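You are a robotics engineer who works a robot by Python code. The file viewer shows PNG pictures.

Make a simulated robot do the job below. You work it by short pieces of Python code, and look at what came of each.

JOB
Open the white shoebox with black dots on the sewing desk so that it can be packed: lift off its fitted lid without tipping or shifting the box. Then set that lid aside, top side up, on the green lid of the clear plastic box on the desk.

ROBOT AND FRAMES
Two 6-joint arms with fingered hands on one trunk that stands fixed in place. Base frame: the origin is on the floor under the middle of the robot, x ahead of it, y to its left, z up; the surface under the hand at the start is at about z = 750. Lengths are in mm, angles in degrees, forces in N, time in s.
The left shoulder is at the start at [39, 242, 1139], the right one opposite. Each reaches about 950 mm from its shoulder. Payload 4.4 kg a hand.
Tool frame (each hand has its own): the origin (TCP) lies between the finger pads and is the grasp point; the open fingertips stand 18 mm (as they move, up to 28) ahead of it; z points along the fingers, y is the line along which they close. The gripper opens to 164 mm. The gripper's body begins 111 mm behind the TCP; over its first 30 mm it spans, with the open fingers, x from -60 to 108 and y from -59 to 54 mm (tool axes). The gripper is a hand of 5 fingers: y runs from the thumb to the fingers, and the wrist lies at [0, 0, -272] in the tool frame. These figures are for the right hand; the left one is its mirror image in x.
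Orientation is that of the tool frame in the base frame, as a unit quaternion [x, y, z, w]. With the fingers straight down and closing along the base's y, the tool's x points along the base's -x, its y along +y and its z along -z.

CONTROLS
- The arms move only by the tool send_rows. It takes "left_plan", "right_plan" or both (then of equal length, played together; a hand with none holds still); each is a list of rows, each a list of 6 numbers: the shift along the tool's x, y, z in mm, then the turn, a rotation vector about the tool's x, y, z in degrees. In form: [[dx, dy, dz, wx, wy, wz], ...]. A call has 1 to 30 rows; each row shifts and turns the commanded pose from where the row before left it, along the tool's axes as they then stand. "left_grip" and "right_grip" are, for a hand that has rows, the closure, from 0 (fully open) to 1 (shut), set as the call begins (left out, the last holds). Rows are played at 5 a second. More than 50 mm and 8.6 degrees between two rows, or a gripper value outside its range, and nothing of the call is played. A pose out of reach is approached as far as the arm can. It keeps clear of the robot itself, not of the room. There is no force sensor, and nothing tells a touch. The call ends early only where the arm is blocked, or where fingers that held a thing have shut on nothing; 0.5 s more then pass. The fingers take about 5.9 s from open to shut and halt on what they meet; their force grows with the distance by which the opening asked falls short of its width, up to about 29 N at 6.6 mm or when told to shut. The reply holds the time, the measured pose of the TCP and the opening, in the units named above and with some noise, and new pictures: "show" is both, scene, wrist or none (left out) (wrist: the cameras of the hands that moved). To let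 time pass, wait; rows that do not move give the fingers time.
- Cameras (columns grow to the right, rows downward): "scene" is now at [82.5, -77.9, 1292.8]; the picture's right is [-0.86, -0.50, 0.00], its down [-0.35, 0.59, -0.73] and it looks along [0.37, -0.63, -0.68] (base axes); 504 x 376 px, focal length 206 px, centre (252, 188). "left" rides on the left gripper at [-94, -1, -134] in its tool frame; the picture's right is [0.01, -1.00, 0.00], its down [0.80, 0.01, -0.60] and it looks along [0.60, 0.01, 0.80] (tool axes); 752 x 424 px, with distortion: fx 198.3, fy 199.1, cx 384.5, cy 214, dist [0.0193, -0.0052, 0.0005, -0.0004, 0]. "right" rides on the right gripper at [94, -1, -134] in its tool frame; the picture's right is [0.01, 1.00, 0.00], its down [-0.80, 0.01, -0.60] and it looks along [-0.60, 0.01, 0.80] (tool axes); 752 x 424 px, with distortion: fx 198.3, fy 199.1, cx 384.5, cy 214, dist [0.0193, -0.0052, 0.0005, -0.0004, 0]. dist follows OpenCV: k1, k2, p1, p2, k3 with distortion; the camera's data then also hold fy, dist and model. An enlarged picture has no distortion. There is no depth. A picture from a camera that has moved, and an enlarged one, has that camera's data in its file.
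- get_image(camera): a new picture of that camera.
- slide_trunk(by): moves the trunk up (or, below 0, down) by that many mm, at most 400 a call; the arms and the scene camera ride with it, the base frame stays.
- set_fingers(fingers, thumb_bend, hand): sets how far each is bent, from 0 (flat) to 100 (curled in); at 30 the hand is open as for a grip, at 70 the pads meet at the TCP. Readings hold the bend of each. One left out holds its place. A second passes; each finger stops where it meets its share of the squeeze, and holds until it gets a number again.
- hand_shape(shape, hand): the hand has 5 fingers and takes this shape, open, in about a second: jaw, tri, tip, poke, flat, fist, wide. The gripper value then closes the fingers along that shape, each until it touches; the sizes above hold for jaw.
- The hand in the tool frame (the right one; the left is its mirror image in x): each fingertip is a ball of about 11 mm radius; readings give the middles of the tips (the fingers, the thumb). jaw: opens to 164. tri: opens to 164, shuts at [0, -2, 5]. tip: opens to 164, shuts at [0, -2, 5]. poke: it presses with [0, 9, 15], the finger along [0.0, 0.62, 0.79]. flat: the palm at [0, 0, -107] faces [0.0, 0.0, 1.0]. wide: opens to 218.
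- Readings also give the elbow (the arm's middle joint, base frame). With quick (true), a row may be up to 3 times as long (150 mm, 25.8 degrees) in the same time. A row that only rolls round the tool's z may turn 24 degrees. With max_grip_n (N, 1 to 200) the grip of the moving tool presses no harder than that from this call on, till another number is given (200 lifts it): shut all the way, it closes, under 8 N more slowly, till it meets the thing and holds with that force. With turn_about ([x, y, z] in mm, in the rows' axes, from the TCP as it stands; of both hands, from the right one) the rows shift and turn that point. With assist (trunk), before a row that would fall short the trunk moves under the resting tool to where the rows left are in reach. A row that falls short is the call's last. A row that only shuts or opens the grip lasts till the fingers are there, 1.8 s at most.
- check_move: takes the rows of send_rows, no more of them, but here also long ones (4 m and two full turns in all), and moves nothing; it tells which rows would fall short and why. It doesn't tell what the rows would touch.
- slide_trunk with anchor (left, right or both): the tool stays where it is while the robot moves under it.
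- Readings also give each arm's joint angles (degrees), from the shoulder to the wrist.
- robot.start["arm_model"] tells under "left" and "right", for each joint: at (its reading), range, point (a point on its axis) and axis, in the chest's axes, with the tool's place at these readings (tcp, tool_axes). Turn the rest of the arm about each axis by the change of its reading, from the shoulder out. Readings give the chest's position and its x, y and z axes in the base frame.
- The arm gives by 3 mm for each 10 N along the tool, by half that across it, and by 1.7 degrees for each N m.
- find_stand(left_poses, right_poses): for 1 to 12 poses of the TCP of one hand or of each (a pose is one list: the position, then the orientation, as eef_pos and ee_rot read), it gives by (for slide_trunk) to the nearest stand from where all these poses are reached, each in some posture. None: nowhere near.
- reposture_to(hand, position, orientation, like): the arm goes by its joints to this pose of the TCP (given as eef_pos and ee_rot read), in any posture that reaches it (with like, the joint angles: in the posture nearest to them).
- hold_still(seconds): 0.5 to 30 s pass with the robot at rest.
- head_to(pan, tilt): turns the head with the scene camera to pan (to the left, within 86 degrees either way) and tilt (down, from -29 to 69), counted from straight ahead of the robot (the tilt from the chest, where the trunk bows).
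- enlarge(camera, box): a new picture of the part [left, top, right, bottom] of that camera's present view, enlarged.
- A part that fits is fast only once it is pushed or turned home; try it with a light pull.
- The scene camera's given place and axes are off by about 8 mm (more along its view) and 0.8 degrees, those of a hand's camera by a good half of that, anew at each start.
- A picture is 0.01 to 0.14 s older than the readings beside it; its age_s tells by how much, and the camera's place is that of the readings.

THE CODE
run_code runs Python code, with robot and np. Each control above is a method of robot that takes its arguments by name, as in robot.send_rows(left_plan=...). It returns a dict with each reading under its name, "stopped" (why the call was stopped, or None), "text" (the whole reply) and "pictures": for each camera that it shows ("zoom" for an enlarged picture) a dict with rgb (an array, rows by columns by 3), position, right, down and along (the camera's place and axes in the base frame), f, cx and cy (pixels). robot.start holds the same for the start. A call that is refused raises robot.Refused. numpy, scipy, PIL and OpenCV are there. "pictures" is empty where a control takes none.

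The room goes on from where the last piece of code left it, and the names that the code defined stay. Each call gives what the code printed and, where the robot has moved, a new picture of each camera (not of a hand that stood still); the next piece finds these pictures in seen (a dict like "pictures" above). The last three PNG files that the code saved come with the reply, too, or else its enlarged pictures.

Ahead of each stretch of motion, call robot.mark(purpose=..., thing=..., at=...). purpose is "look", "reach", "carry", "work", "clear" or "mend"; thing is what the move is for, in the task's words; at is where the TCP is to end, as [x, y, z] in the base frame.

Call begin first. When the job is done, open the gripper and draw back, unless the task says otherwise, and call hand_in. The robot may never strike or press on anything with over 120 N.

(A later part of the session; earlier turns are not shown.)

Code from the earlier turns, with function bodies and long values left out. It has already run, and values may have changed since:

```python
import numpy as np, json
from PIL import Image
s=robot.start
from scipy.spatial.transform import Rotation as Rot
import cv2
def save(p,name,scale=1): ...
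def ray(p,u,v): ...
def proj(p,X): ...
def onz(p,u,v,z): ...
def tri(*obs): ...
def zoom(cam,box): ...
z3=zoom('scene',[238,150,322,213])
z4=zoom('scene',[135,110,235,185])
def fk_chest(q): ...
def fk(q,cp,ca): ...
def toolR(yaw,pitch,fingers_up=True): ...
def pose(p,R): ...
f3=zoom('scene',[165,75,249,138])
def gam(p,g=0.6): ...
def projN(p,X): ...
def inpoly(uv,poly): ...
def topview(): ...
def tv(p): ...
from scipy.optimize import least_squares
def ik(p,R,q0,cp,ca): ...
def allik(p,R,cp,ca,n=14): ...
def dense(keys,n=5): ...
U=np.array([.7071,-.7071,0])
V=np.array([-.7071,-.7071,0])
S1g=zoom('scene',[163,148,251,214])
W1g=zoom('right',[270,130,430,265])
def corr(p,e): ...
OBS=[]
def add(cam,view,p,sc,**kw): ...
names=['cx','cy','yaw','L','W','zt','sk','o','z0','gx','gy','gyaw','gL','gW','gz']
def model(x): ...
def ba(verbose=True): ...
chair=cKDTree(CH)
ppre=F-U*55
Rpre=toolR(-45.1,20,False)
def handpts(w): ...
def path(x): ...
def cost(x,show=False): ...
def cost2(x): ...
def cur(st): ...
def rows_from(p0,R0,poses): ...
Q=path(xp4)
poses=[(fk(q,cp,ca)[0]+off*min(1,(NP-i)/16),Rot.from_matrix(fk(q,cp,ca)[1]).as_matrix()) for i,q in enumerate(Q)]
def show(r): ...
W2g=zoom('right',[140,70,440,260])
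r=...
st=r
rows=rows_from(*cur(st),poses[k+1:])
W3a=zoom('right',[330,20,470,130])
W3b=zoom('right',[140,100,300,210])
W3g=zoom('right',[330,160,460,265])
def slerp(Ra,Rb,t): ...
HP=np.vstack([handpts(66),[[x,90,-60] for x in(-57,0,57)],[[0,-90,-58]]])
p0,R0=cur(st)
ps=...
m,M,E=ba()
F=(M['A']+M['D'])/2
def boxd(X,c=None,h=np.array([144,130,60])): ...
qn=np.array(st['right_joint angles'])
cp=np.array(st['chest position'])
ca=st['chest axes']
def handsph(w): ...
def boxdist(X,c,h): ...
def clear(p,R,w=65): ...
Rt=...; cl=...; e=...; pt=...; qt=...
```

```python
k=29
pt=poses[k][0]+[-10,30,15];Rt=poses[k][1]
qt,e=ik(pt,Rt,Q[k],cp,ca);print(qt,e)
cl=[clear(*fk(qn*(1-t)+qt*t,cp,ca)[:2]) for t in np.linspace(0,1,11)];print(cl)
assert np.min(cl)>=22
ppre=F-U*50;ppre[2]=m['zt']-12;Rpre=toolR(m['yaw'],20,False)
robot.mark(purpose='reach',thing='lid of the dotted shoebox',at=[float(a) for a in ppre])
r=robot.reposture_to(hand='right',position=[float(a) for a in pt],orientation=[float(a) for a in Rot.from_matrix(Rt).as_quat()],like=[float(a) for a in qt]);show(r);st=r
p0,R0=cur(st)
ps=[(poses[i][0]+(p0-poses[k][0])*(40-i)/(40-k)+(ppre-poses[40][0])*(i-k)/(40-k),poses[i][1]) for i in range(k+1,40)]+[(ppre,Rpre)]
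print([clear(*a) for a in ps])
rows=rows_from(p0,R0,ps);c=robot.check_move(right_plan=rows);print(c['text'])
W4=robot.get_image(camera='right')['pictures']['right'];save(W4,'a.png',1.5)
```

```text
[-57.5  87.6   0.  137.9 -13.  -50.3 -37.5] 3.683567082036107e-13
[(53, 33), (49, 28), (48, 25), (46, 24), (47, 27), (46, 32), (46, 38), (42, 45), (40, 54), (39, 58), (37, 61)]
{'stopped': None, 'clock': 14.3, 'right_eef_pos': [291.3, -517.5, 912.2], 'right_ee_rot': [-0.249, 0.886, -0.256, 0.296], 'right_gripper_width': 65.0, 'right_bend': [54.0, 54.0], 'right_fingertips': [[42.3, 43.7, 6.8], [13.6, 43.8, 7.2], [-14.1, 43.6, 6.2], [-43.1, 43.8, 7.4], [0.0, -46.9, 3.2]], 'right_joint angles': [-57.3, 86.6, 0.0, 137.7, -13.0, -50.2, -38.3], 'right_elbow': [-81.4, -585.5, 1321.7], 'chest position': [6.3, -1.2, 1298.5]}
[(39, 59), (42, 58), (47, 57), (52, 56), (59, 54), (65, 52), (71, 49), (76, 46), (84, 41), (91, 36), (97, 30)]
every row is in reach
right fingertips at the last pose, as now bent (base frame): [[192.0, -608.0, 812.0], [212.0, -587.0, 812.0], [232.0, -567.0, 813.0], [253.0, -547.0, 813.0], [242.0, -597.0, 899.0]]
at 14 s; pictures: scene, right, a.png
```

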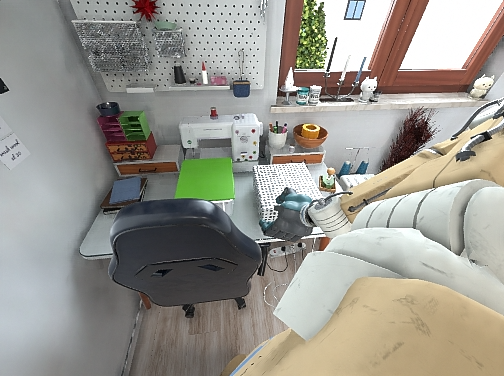

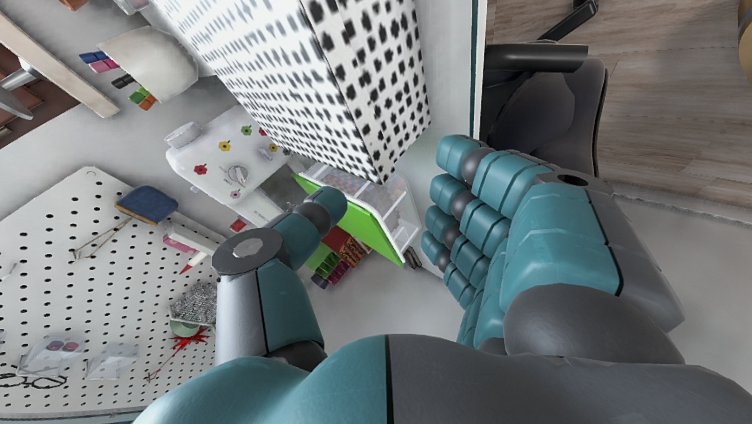

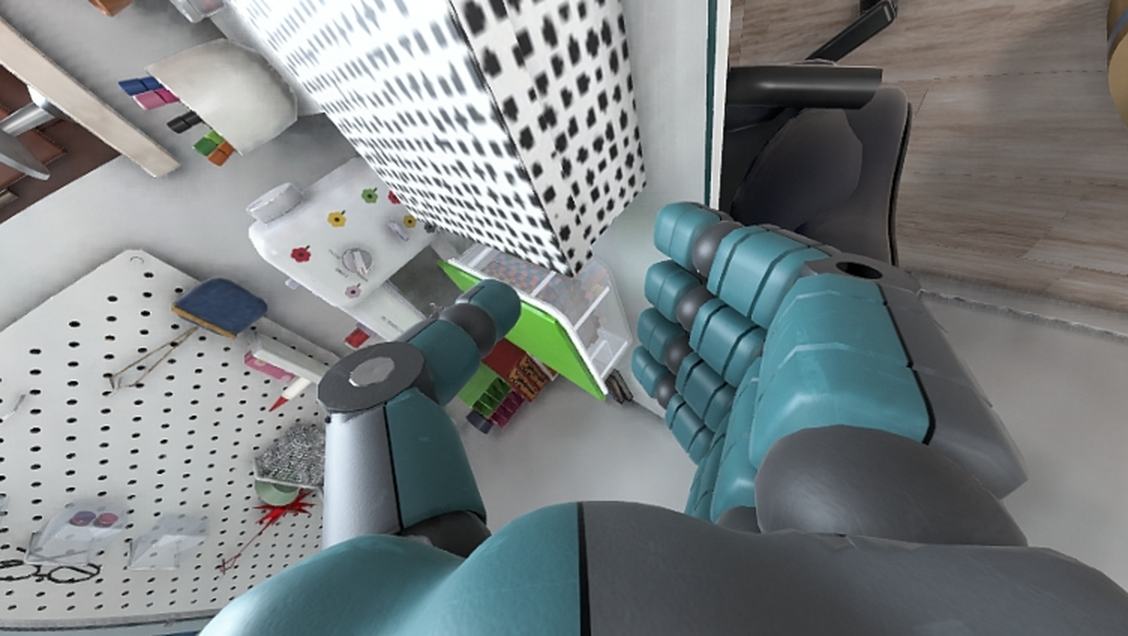

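```python
W4a=zoom('right',[270,80,460,200]);st4=st
r=robot.send_rows(right_plan=rows);show(r);st=r
W5a=zoom('right',[300,150,500,290]);st5=st
S5=zoom('scene',[240,170,336,242])
save(W4a,'a.png',1.5);save(W5a,'b.png',1.5);save(S5,'c.png',2)
```

```text
{'stopped': None, 'clock': 17.8, 'right_eef_pos': [228.2, -583.9, 856.5], 'right_ee_rot': [-0.316, 0.757, -0.529, 0.218], 'right_gripper_width': 65.0, 'right_bend': [54.0, 54.0], 'right_fingertips': [[42.3, 43.7, 6.8], [13.6, 43.8, 7.2], [-14.1, 43.6, 6.2], [-43.1, 43.8, 7.4], [0.0, -46.9, 3.2]], 'right_joint angles': [-50.9, 30.8, 0.0, 119.9, -57.7, -41.9, -77.3], 'right_elbow': [-244.2, -388.4, 1105.1], 'chest position': [5.3, 0.5, 1300.7]}
at 18 s; pictures: scene, right, a.png, b.png, c.png
```

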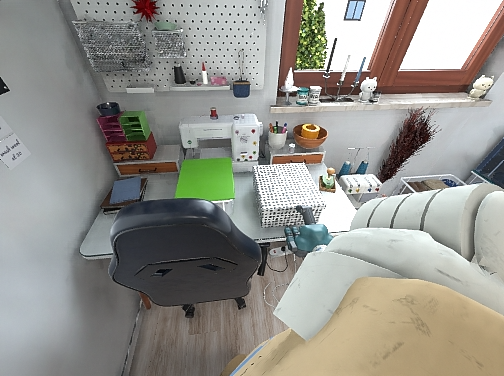

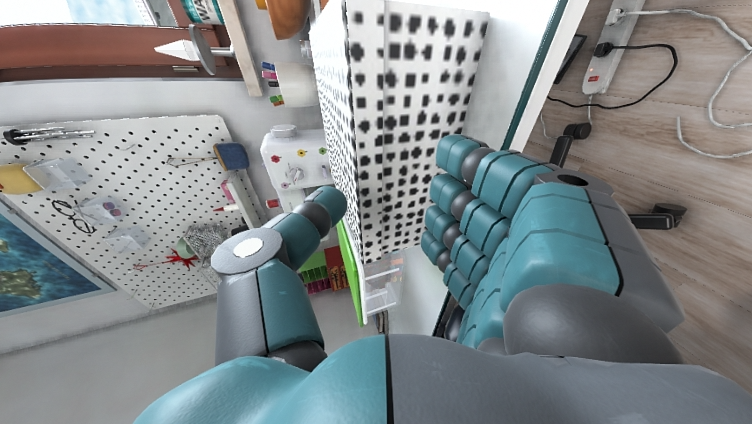

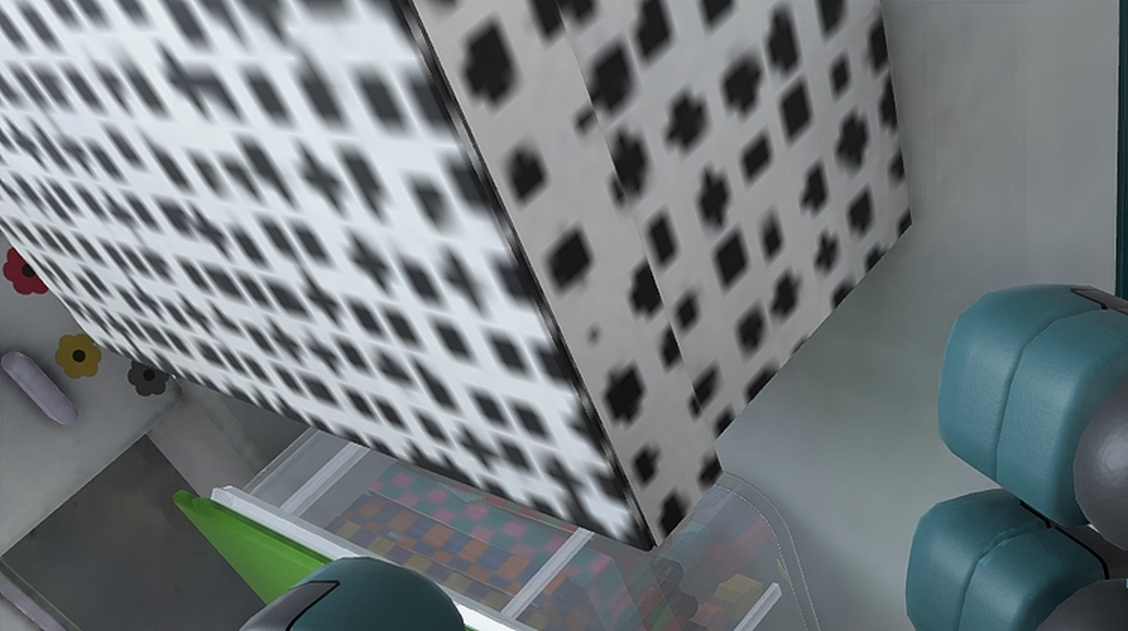

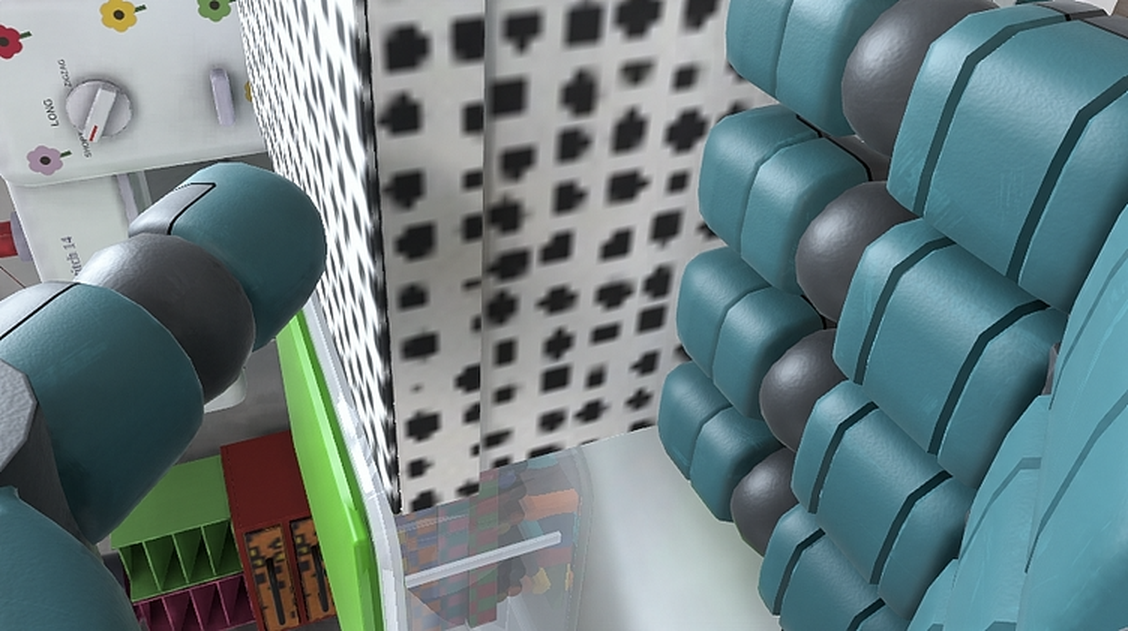

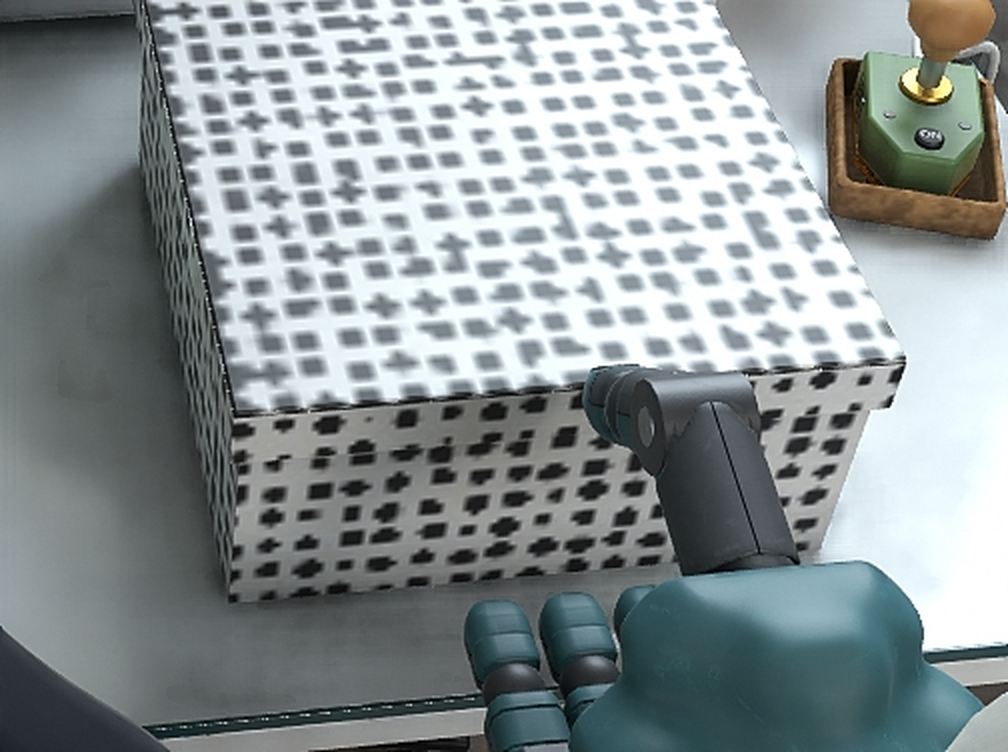

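```python
W5d=zoom('right',[295,0,505,110]);W5e=zoom('right',[320,225,446,296]);W5m=zoom('right',[335,60,505,190])
save(W5d,'a.png',1.5);save(W5e,'b.png',1.5);save(W5m,'c.png',1.5)
```

```text
at 18 s; pictures: a.png, b.png, c.png
```

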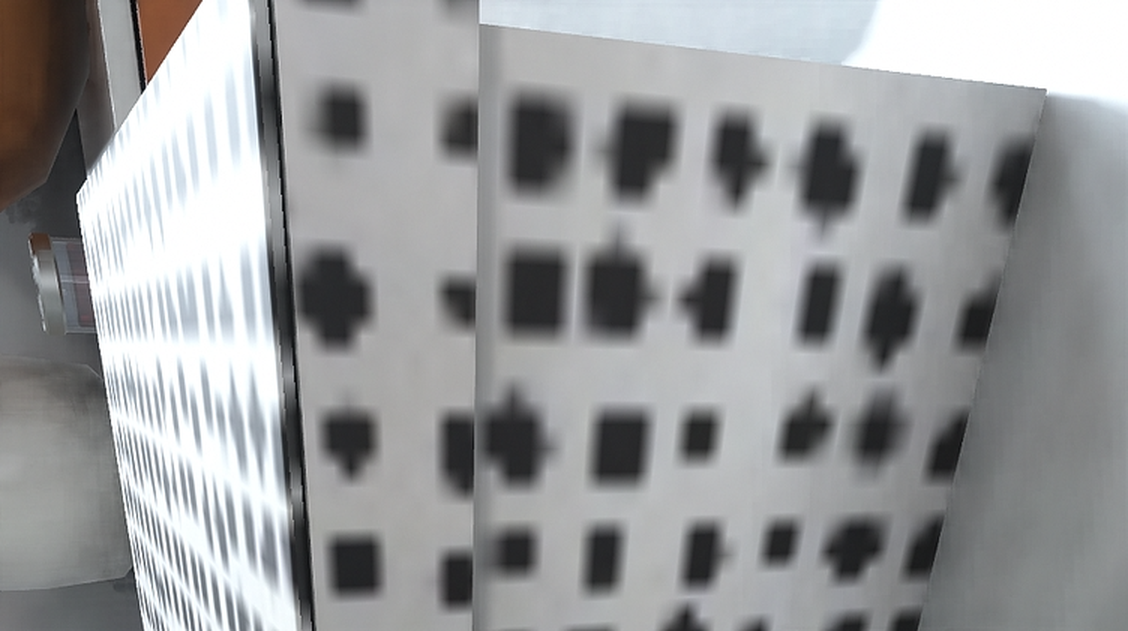

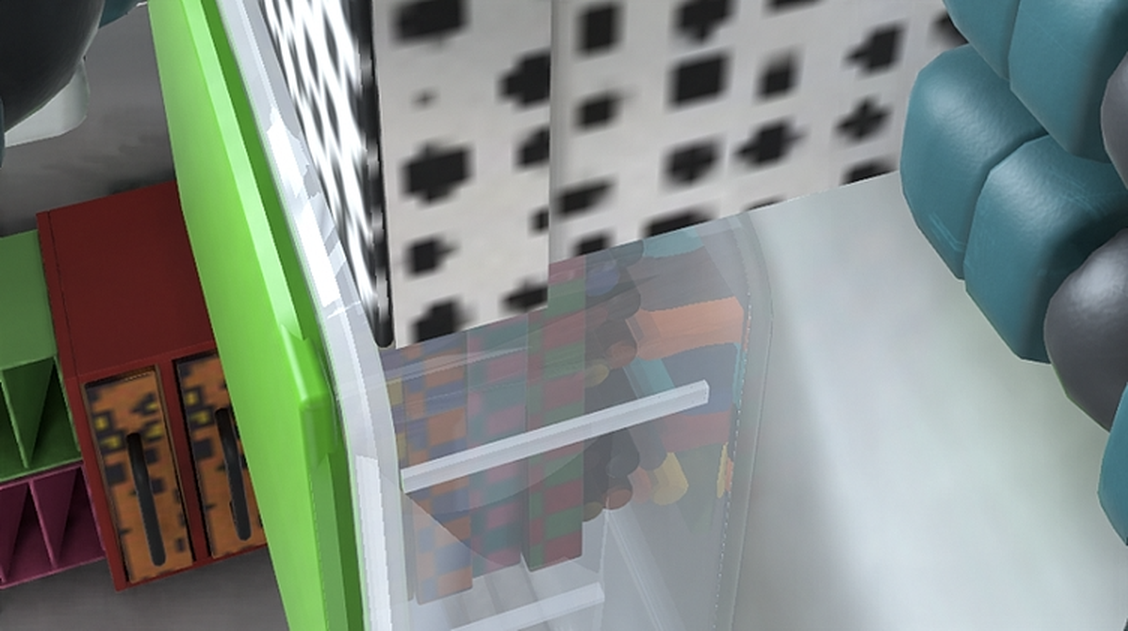

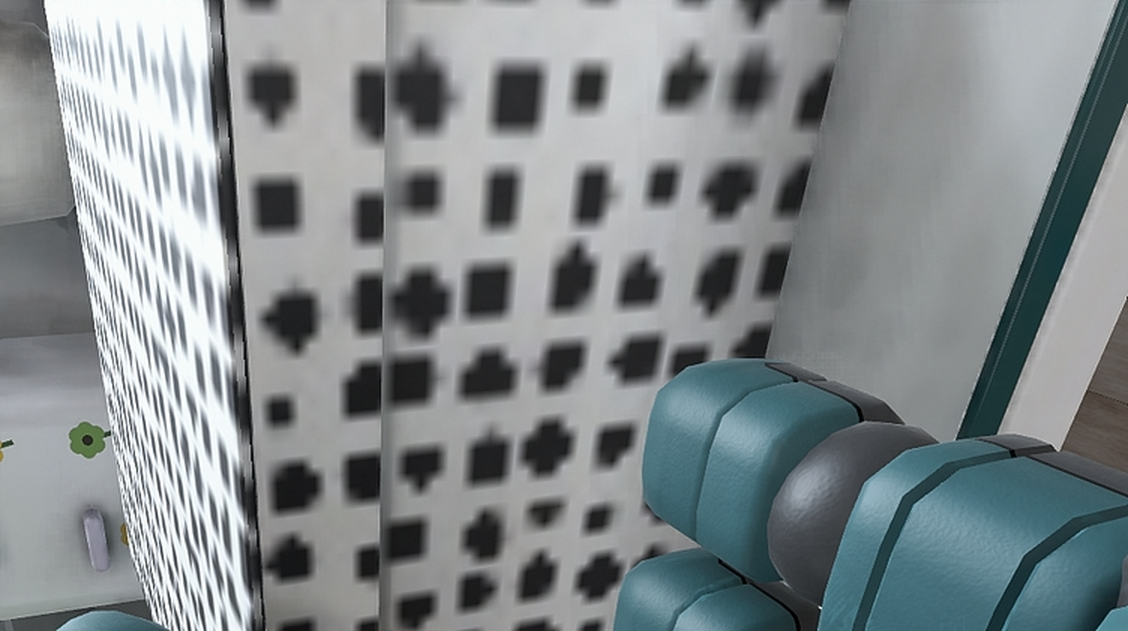

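```python
add(1,'w4',W4a,1.5,A=(650,551),As=(722,473),Ab=(912,224),GB=(172,496))
add(1,'w5',W5d,1.5,Db=(1046,89),C=(77,197));add(1,'w5',W5e,1.5,A=(377,350),As=(547,305),GA=(303,402))
add(0,'s5',S5,2,A=(233,414),D=(905,356),Ds=(890,406),Ab=(229,602),Db=(819,549))
FREE=[]
def addf(cam,view,p,sc,**kw):
    for k,uv in kw.items(): FREE.append((cam,view,p,k,uv[0]/sc,uv[1]/sc))
addf(0,'s0',z4,2,Y=(828,155),Gy=(776,200),Rd=(916,162));addf(0,'s1',S1g,2,Y=(920,94),Gy=(864,132))
addf(1,'w2',W2g,1.5,Y=(158,341),Gy=(245,346),Rd=(56,269));addf(1,'w3',W3b,1.5,Y=(411,376),Gy=(544,377),Rd=(257,260),Gr=(83,291))
addf(1,'w4',W4a,1.5,Y=(78,356),Gy=(149,375),dot=(593,333));addf(1,'w5',W5m,1.5,Gr=(87,440));addf(1,'w5',W5e,1.5,dot=(427,98));addf(1,'w1',W1g,1.5,Gr=(52,310))
addf(0,'s0',z3,2,dot=(259,289));addf(0,'s5',S5,2,dot=(368,419))
LINES=[(1,'w5',W5d,'wr',480,24),(1,'w5',W5d,'sb',480,0),(1,'w5',W5d,'sb',472,630),(1,'w5',W5m,'sb',379,630),(1,'w5',W5e,'wl',549,263),(1,'w5',W5e,'wl',897,171),(1,'w4',W4a,'wl',716,441),(1,'w3',W3a,'wl',631,178),(1,'w3',W3a,'wl',681,0),(1,'w5',W5m,'wb',849,0),(1,'w5',W5m,'wb',766,358),(1,'w4',W4a,'wb',881,0),(1,'w4',W4a,'sb',557,0)]
def ba2():
    views=sorted({o[1] for o in OBS});n=len(names);fn=sorted({o[3] for o in FREE})
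    f0=np.array([tri(*[(corr(o[2],E[o[0]]),o[4],o[5]) for o in FREE if o[3]==k])[0] for k in fn])
    nv=6*len(views)
    def res(x,show=False):
        M=model(x[:n]);Ex=x[n:n+12].reshape(2,6);VE=x[n+12:n+12+nv].reshape(-1,6);r=[]
        do=x[-3:]
        M['Ab']=M['Ab']+U*do[0]+V*do[1];M['Db']=M['Db']+U*do[0]-V*do[2]
        M.update(zip(fn,x[n+12+nv:-3].reshape(-1,3)))
        for cam,view,p,k,u,v in OBS+FREE:
            o,d=ray(corr(p,Ex[cam]+VE[views.index(view)]),u,v);w=M[k]-o;e=w-(w@d)*d
            sg=(2 if k in('GA','GB','GC','GD') else 0.6 if k in 'ABCD' else 0.15)+np.linalg.norm(w)*0.5/p['f']
            r+=list(e/sg)
            if show and np.linalg.norm(e)>2*sg: print('  ',view,k,e)
        L={'wl':(M['Ab'],np.array([0,0,1.])),'wr':(M['Db'],np.array([0,0,1.])),'sb':(M['As'],M['Ds']-M['As']),'wb':(M['Ab'],M['Db']-M['Ab'])}
        for cam,view,p,k,u,v in LINES:
            o,d=ray(corr(p,Ex[cam]+VE[views.index(view)]),u/1.5,v/1.5);nn=np.cross(d,L[k][1]);e=(L[k][0]-o)@nn/np.linalg.norm(nn);r.append(e/.3)
            if show and abs(e)>.5: print('  ',view,k,e)
        r+=list(Ex[0]/[6,6,9,.6,.6,.6])+list(Ex[1]/[3,3,5,.35,.35,.35])+list((VE/[.4,.4,.4,.08,.08,.08]).ravel())+list(do/1.)
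        return np.array(r)
    so=least_squares(res,np.r_[[m[k] for k in names],E.ravel(),np.zeros(nv),f0.ravel(),0,0,0])
    Cv=np.linalg.inv(so.jac.T@so.jac);sd=np.sqrt(np.diag(Cv));res(so.x,True)
    print({k:(round(float(a),1),round(float(b),1)) for k,a,b in zip(names,so.x,sd)});print([(round(float(a),2),round(float(b),2)) for a,b in zip(so.x[n:n+12],sd[n:n+12])],so.cost,'do',so.x[-3:],sd[-3:])
    gv=np.zeros(len(so.x));gv[[0,1,3]]=[.707,-.707,-.5];print('front sd',np.sqrt(gv@Cv@gv))
    return dict(zip(names,so.x)),model(so.x[:n]),so.x[n:n+12].reshape(2,6)
m,M,E=ba2();F=(M['A']+M['D'])/2;print(F,F@U)
def drawtips(p,e,st,sc):
    im=np.array(Image.fromarray(p['rgb']).resize((int(p['rgb'].shape[1]*sc),int(p['rgb'].shape[0]*sc)),Image.LANCZOS))
    pc=corr(p,e);p0,R0=cur(st)
    for i,t in enumerate(st['right_fingertips']):
        c=p0+R0@t;rr=14 if i==4 else 11;d=c-pc['position'];d/=np.linalg.norm(d);a=np.cross(d,[0,0,1.]);a/=np.linalg.norm(a);b=np.cross(d,a)
        pts=np.array([proj(pc,c+rr*(np.cos(t)*a+np.sin(t)*b))*sc for t in np.linspace(0,6.283,40)])
        cv2.polylines(im,[np.round(pts).astype(np.int32)],True,(255,0,0),1,cv2.LINE_AA)
    return im
W5t=zoom('right',[290,125,500,270])
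save(drawtips(W5t,E[1],st,1.5),'a.png');save(drawtips(S5,E[0],st,2),'b.png');save(drawtips(f3,E[0],s,2),'c.png')
```

```text
{'cx': (367.1, 1.7), 'cy': (-725.1, 1.0), 'yaw': (-45.0, 0.1), 'L': (289.0, 1.2), 'W': (259.7, 0.8), 'zt': (868.6, 0.8), 'sk': (27.6, 0.3), 'o': (4.5, 0.6), 'z0': (749.5, 0.9), 'gx': (669.9, 2.0), 'gy': (-530.9, 1.2), 'gyaw': (-45.1, 0.2), 'gL': (298.1, 2.2), 'gW': (240.2, 1.7), 'gz': (870.9, 1.3)}
[(6.28, 2.44), (-2.41, 1.77), (-0.26, 2.72), (0.39, 0.11), (0.73, 0.14), (-0.58, 0.11), (-2.68, 0.83), (-1.47, 0.89), (2.95, 1.93), (-0.03, 0.11), (0.25, 0.1), (0.05, 0.1)] 33.45680044911784 do [-0.2 -0.1  0.3] [0.7 0.6 0.6]
front sd 1.2373920534866663
[ 264.9 -622.9  868.6] 627.7734057830852
at 18 s; pictures: a.png, b.png, c.png
```

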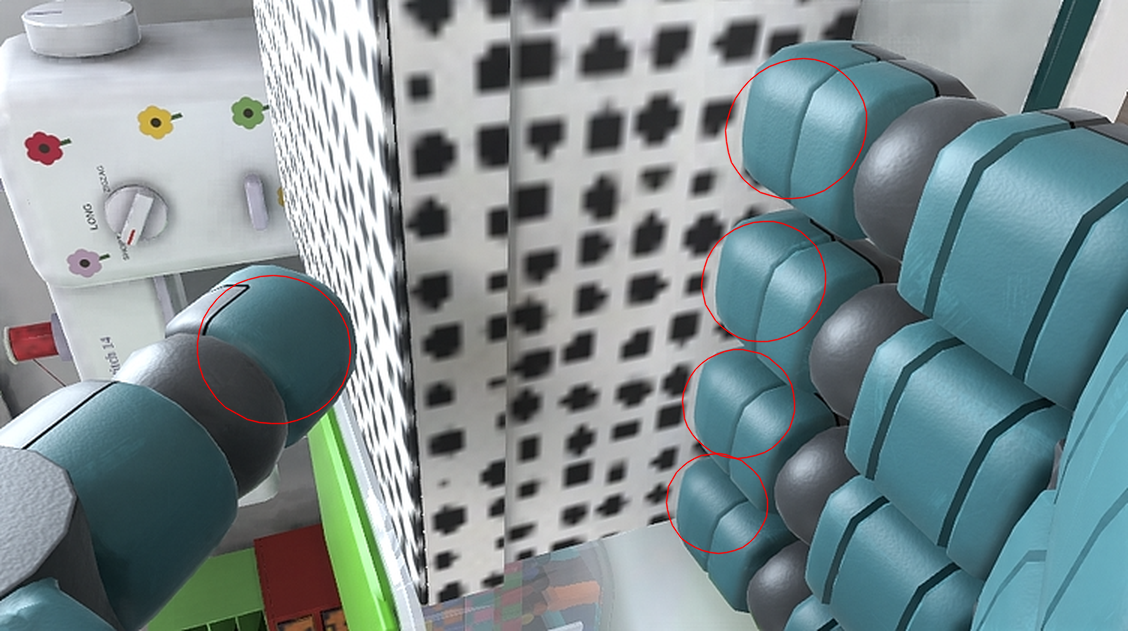

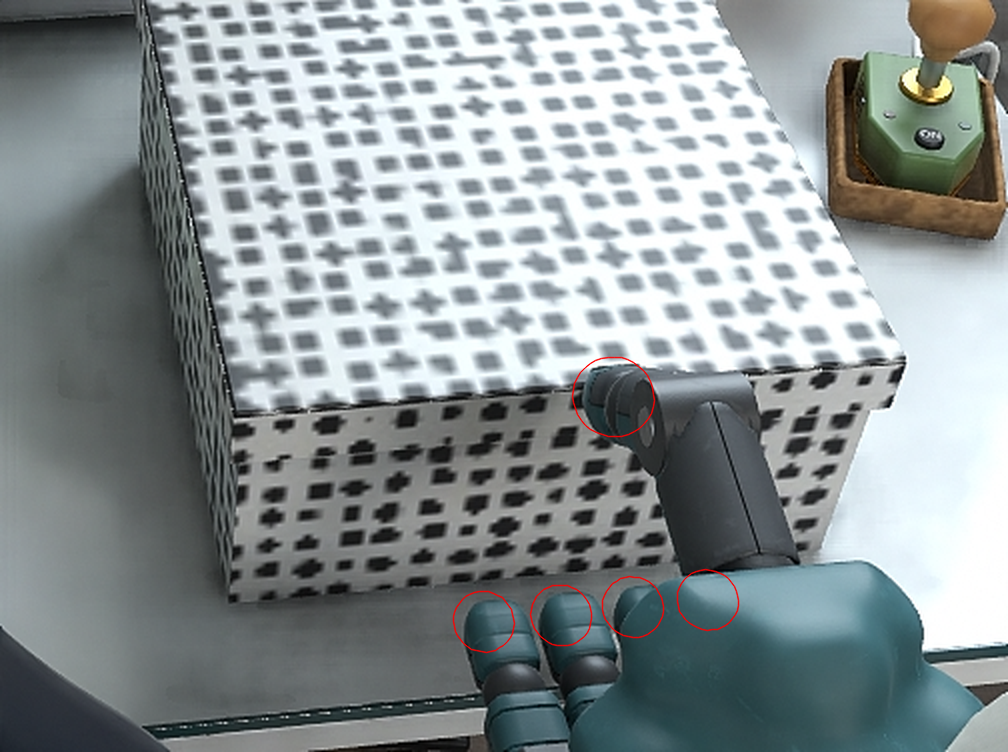

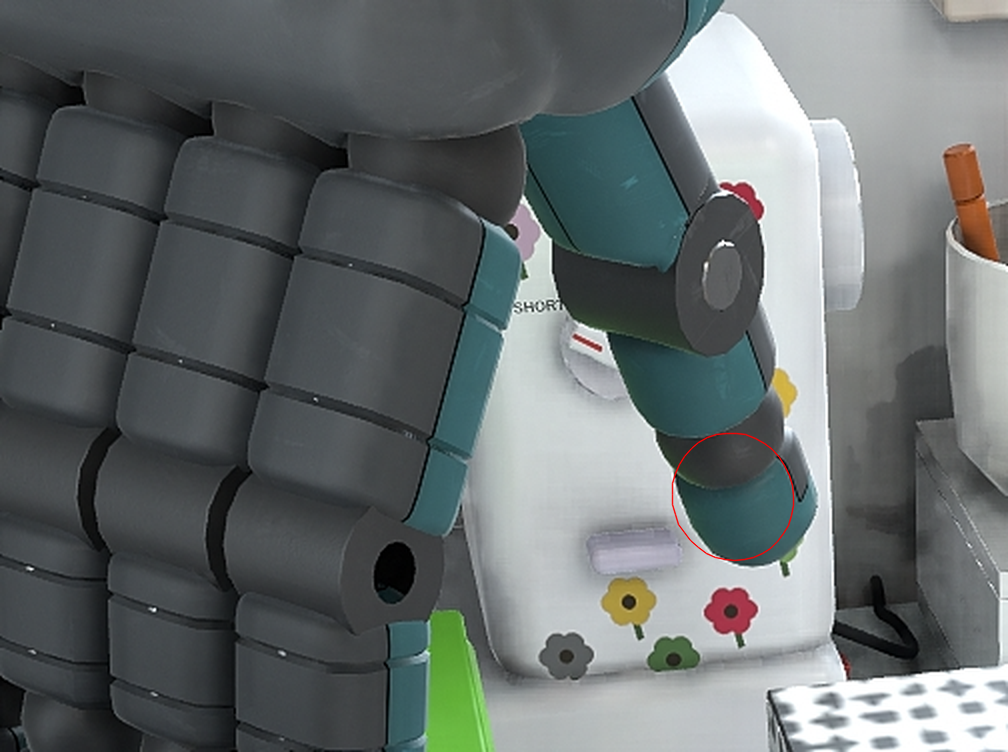

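```python
def graspTCP(th,o=4.3):
    t=np.radians(th);fx=-(11-o);fz=-np.sqrt(121-fx*fx);H=m['sk']+14-fz
    dx=(-3.7+H*np.sin(t))/np.cos(t);yf=(dx*np.sin(t)+H*np.cos(t)-3)/2
    return fx+yf*np.sin(t)-7*np.cos(t),fz+yf*np.cos(t)+7*np.sin(t),dx+fx,yf
th=18.5;a,b,d,yf=graspTCP(th);print(a,b,d,yf)
Eg=F-[0,0,m['sk']]
pg=Eg+U*a+[0,0,b];Rg=toolR(m['yaw'],th,False)
def ease(n): 
    t=np.linspace(0,1,n+1)[1:];return t*t*(3-2*t)
def line(p0,R0,p1,R1,n): return [(p0+(p1-p0)*t,slerp(R0,R1,t)) for t in ease(n)]
def rel(st):
    p,R=cur(st);T=np.array(st['right_fingertips'])@R.T+p-Eg
    print('tcp',p,'yaw %.2f pitch %.2f roll %.2f'%(np.degrees(np.arctan2(R[1,2],R[0,2])),-np.degrees(np.arcsin(R[2,2])),np.degrees(np.arcsin(R[2,0]))),'tips(u,v,z)',np.c_[T@U,T@V,T[:,2]].round(1).tolist())
p0,R0=cur(st)
robot.mark(purpose='reach',thing='lid of the dotted shoebox',at=[float(x) for x in pg])
r=robot.send_rows(right_plan=rows_from(p0,R0,line(p0,R0,pg,Rg,8)),right_grip=0.72);show(r);st=r;print(pg);rel(st)
W6t=zoom('right',[290,105,500,270]);W6d=zoom('right',[295,0,505,110]);S6=zoom('scene',[240,170,336,242]);st6=st
save(drawtips(W6t,E[1],st,1.5),'a.png');save(drawtips(S6,E[0],st,2),'b.png');save(W6d,'c.png',1.5)
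```

```text
-5.5988362803999605 16.62774404344346 6.221975057039207 24.39116208922811
{'stopped': None, 'clock': 19.8, 'right_eef_pos': [260.7, -619.3, 857.5], 'right_ee_rot': [-0.309, 0.752, -0.538, 0.223], 'right_gripper_width': 45.2, 'right_bend': [59.0, 59.0], 'right_fingertips': [[42.9, 33.1, 5.7], [14.7, 33.6, 6.0], [-14.4, 33.2, 6.0], [-42.5, 33.3, 5.9], [0.0, -37.7, 2.8]], 'right_joint angles': [-45.7, 36.7, 0.0, 115.5, -53.9, -44.0, -75.1], 'right_elbow': [-212.3, -427.9, 1101.6], 'chest position': [5.7, 0.1, 1300.7]}
[ 261.  -618.9  857.7]
tcp [ 260.7 -619.3  857.5] yaw -45.15 pitch 18.77 roll -0.17 tips(u,v,z) [[-10.9, 43.2, -16.8], [-10.7, 15.0, -17.3], [-10.5, -14.1, -16.9], [-10.5, -42.2, -16.8], [9.3, 0.6, 51.3]]
at 20 s; pictures: scene, right, a.png, b.png, c.png
```

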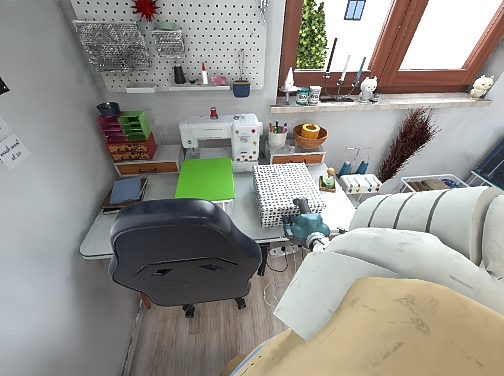

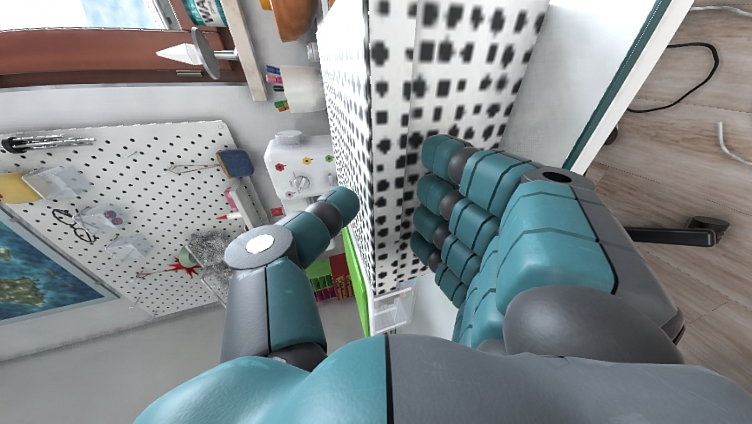

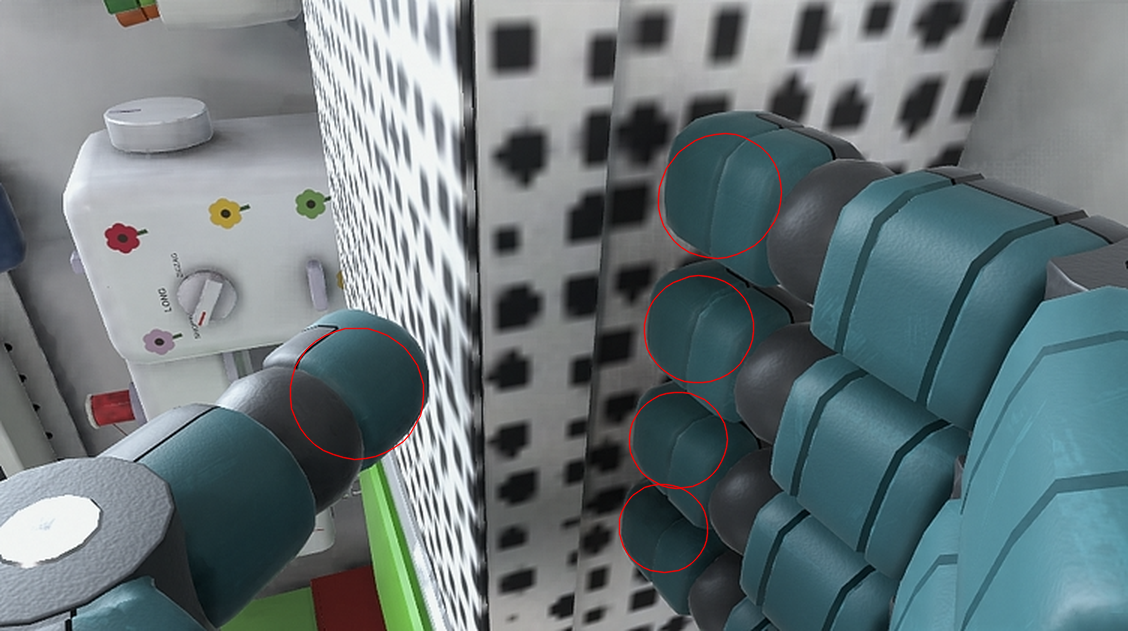

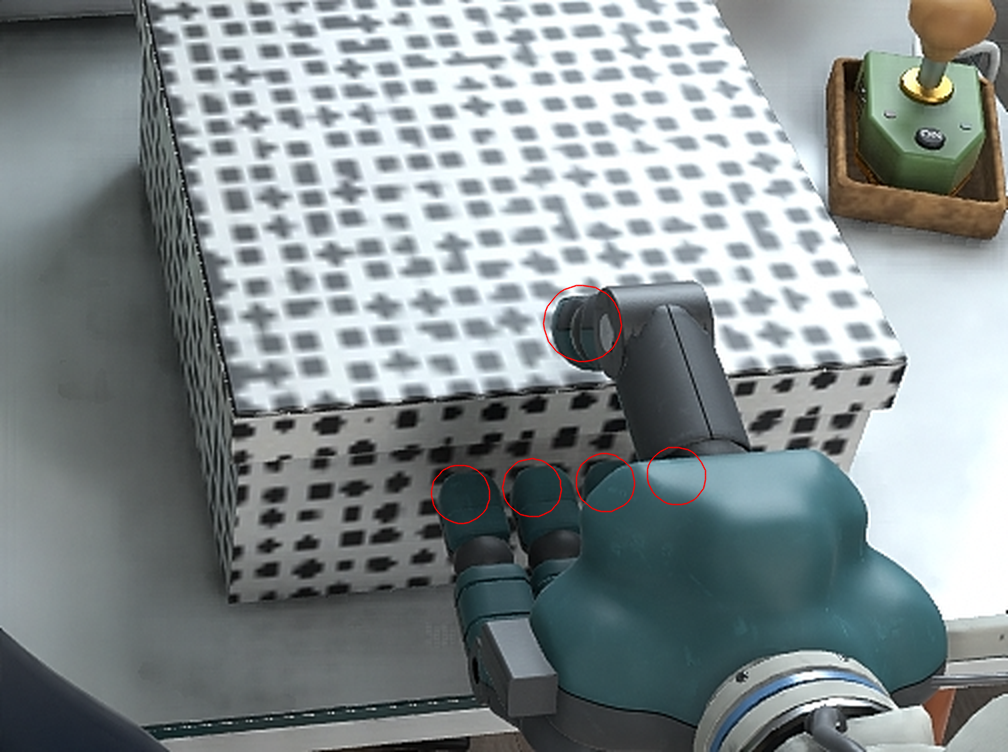

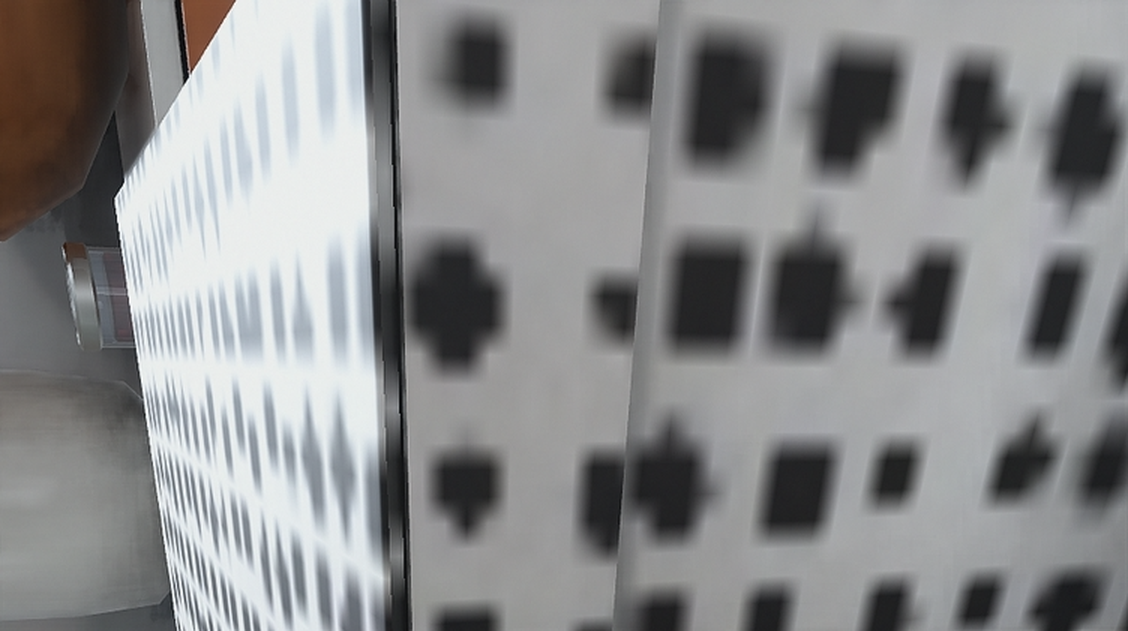

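```python
def shift(a,b,box):
    x0,y0,x1,y1=[int(v/2) for v in box]
    A=cv2.cvtColor(a['rgb'],cv2.COLOR_RGB2GRAY).astype(np.float32);B=cv2.cvtColor(b['rgb'],cv2.COLOR_RGB2GRAY).astype(np.float32)
    w=np.array([[1,0,x0],[0,1,y0]],np.float32)
    try: c,w=cv2.findTransformECC(A[y0:y1,x0:x1],B,w,cv2.MOTION_TRANSLATION,(3,100,1e-6),None,3)
    except cv2.error: return None
    return [round(float(v),2) for v in (w[0,2]-x0,w[1,2]-y0,c)]
def report(S): print('px shift (1 px = 0.8 mm): wall',shift(S5,S,(245,500,400,590)),'lid',shift(S5,S,(240,150,500,380)),'bg',shift(S5,S,(850,40,1000,220)))
report(S6)
p0,R0=cur(st)
r=robot.send_rows(right_plan=rows_from(p0,R0,line(p0,R0,p0+U*2+[0,0,-0.4],R0,2)),right_grip=0.79);show(r);st=r;rel(st)
S7=zoom('scene',[240,170,336,242]);report(S7);W7t=zoom('right',[290,105,500,270])
save(drawtips(W7t,E[1],st,1.5),'a.png')
```

```text
px shift (1 px = 0.8 mm): wall [0.14, 0.18, 0.99] lid [0.14, 0.06, 1.0] bg [0.26, -0.1, 1.0]
{'stopped': None, 'clock': 20.7, 'right_eef_pos': [262.5, -620.1, 858.1], 'right_ee_rot': [-0.309, 0.752, -0.538, 0.223], 'right_gripper_width': 34.1, 'right_bend': [62.0, 62.0], 'right_fingertips': [[42.9, 27.4, 5.8], [14.3, 28.4, 5.8], [-13.7, 28.1, 5.8], [-42.8, 28.2, 5.8], [0.1, -27.8, 2.9]], 'right_joint angles': [-45.4, 36.8, 0.0, 115.1, -53.8, -43.9, -75.0], 'right_elbow': [-210.5, -429.4, 1096.9], 'chest position': [5.7, 0.1, 1300.7]}
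tcp [ 262.5 -620.1  858.1] yaw -45.15 pitch 18.77 roll -0.17 tips(u,v,z) [[-7.2, 42.6, -10.9], [-7.4, 14.0, -11.7], [-7.2, -14.0, -11.4], [-7.1, -43.1, -11.4], [8.0, -0.0, 42.5]]
px shift (1 px = 0.8 mm): wall [0.14, 0.19, 0.99] lid [0.13, 0.15, 1.0] bg [0.23, -0.04, 1.0]
at 21 s; pictures: scene, right, a.png
```

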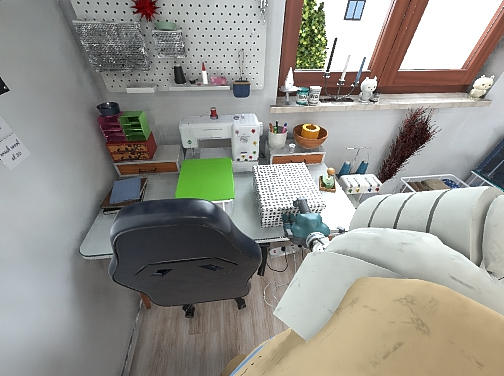

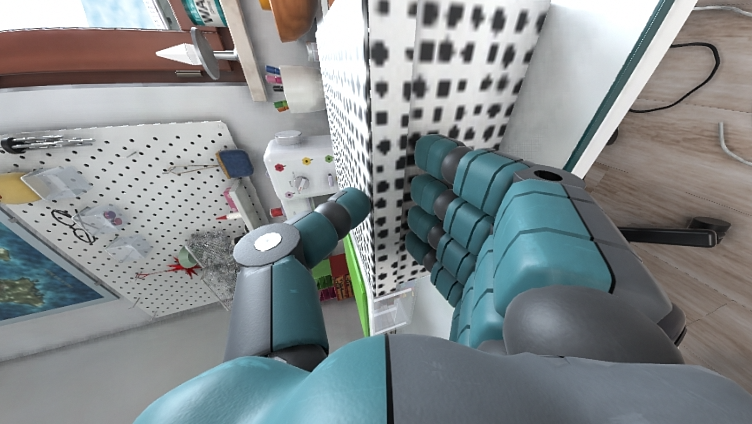

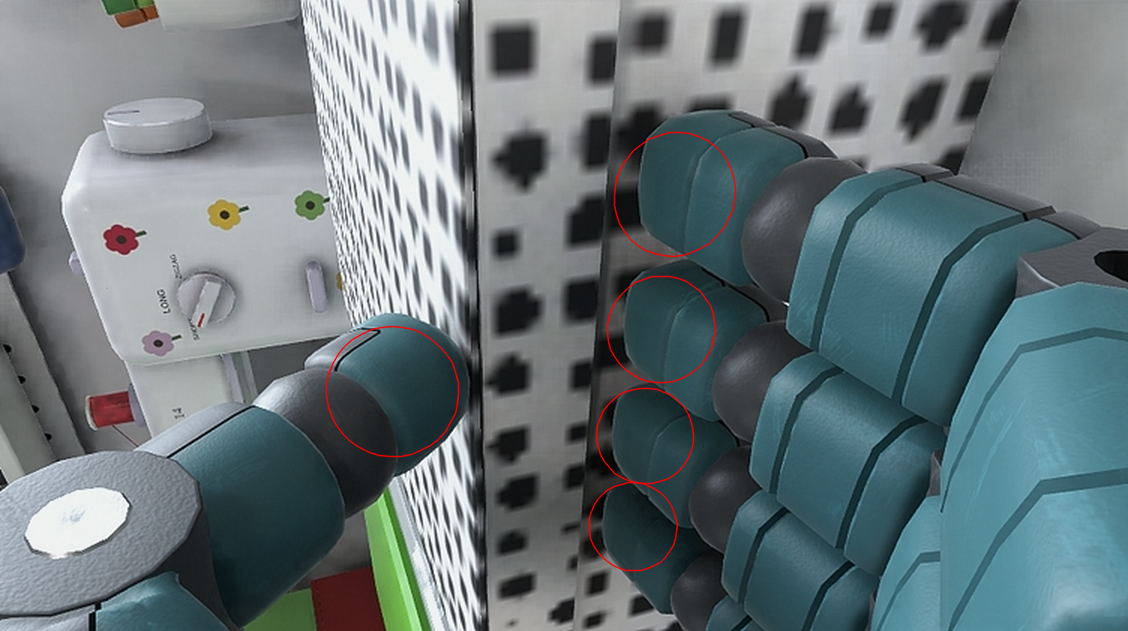

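```python
p0,R0=cur(st)
r=robot.send_rows(right_plan=rows_from(p0,R0,[(p0+U*1.3,R0)]));show(r);st=r;rel(st)
S7=zoom('scene',[240,170,336,242]);report(S7);W7t=zoom('right',[340,115,500,270])
save(drawtips(W7t,E[1],st,1.5),'a.png');save(S7,'b.png',2)
```

```text
{'stopped': None, 'clock': 21.4, 'right_eef_pos': [263.8, -620.4, 856.9], 'right_ee_rot': [-0.309, 0.752, -0.538, 0.223], 'right_gripper_width': 34.0, 'right_bend': [62.0, 62.0], 'right_fingertips': [[43.1, 28.7, 5.7], [13.4, 29.3, 5.5], [-14.4, 28.8, 6.8], [-43.3, 29.1, 5.6], [0.9, -32.0, 3.6]], 'right_joint angles': [-45.2, 37.1, 0.0, 115.1, -53.4, -44.1, -75.2], 'right_elbow': [-209.3, -430.0, 1101.4], 'chest position': [5.8, 0.0, 1300.7]}
tcp [ 263.8 -620.4  856.9] yaw -45.15 pitch 18.77 roll -0.17 tips(u,v,z) [[-6.5, 42.0, -13.3], [-6.8, 12.3, -13.7], [-5.3, -15.5, -13.5], [-6.5, -44.4, -13.4], [11.1, 0.1, 45.0]]
px shift (1 px = 0.8 mm): wall [0.15, 0.19, 0.99] lid [0.08, -0.27, 1.0] bg [0.29, -0.08, 1.0]
at 21 s; pictures: scene, a.png, b.png
```

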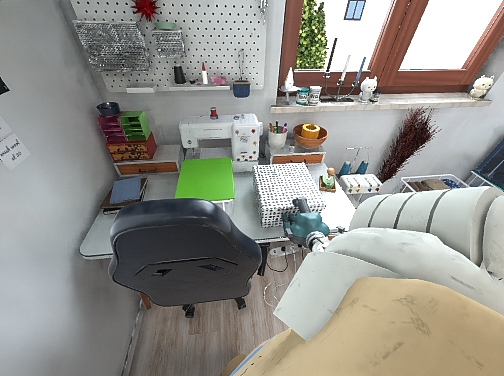

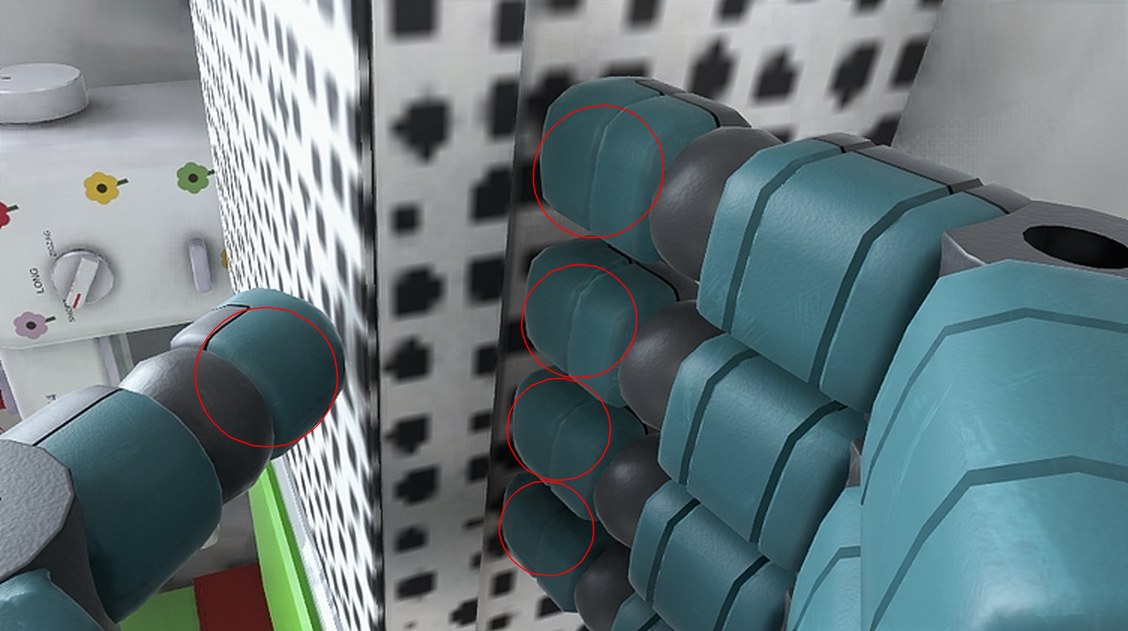

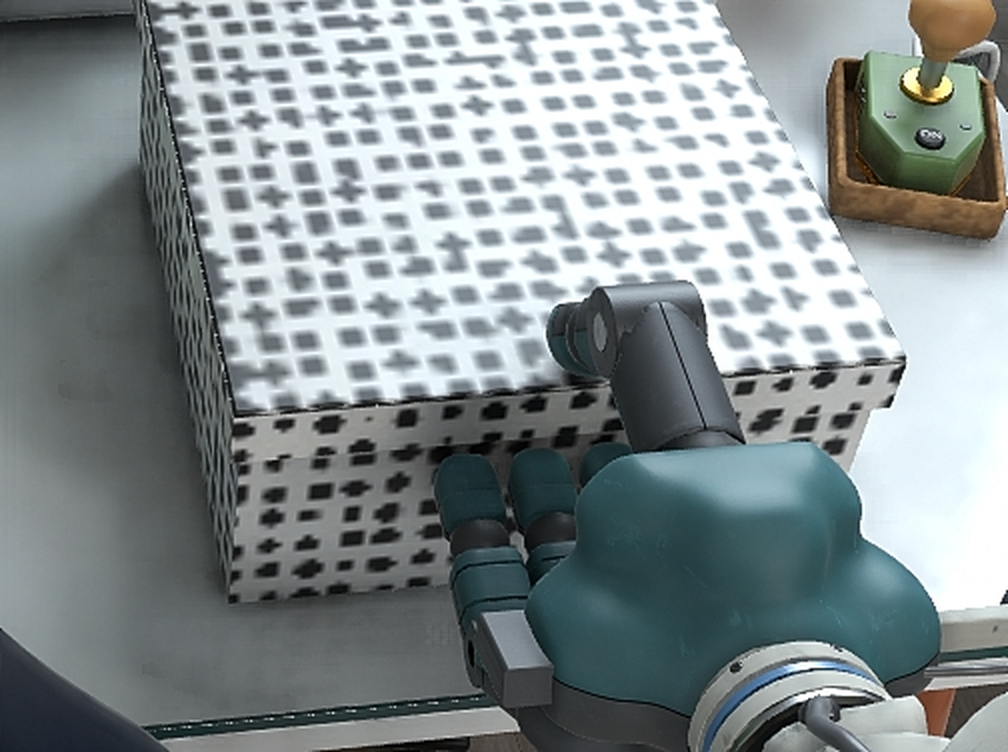

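```python
p0,R0=cur(st)
r=robot.send_rows(right_plan=rows_from(p0,R0,[(p0+[0,0,0.8],R0)])+[[0]*6]*4,right_grip=1.0);show(r);st=r;rel(st)
S7=zoom('scene',[240,170,336,242]);report(S7);W7t=zoom('right',[340,115,500,270])
save(drawtips(W7t,E[1],st,1.5),'a.png');save(S7,'b.png',2)
```

```text
{'stopped': None, 'clock': 23.1, 'right_eef_pos': [263.4, -620.8, 857.4], 'right_ee_rot': [-0.309, 0.752, -0.538, 0.222], 'right_gripper_width': 23.2, 'right_bend': [65.0, 65.0], 'right_fingertips': [[43.0, 21.8, 5.9], [13.9, 22.3, 5.6], [-14.1, 21.8, 6.0], [-43.0, 22.5, 6.2], [-0.1, -26.4, 4.1]], 'right_joint angles': [-45.3, 37.3, 0.0, 115.2, -53.2, -44.2, -75.2], 'right_elbow': [-209.3, -432.3, 1102.1], 'chest position': [5.7, 0.1, 1300.7]}
tcp [ 263.4 -620.8  857.4] yaw -45.24 pitch 18.81 roll -0.08 tips(u,v,z) [[-4.2, 42.6, -6.2], [-4.5, 13.5, -6.6], [-3.8, -14.5, -6.2], [-3.7, -43.4, -6.9], [9.8, -0.4, 40.0]]
px shift (1 px = 0.8 mm): wall [-0.16, -0.43, 0.99] lid [0.18, -0.94, 1.0] bg [0.26, -0.09, 1.0]
at 23 s; pictures: scene, right, a.png, b.png
```

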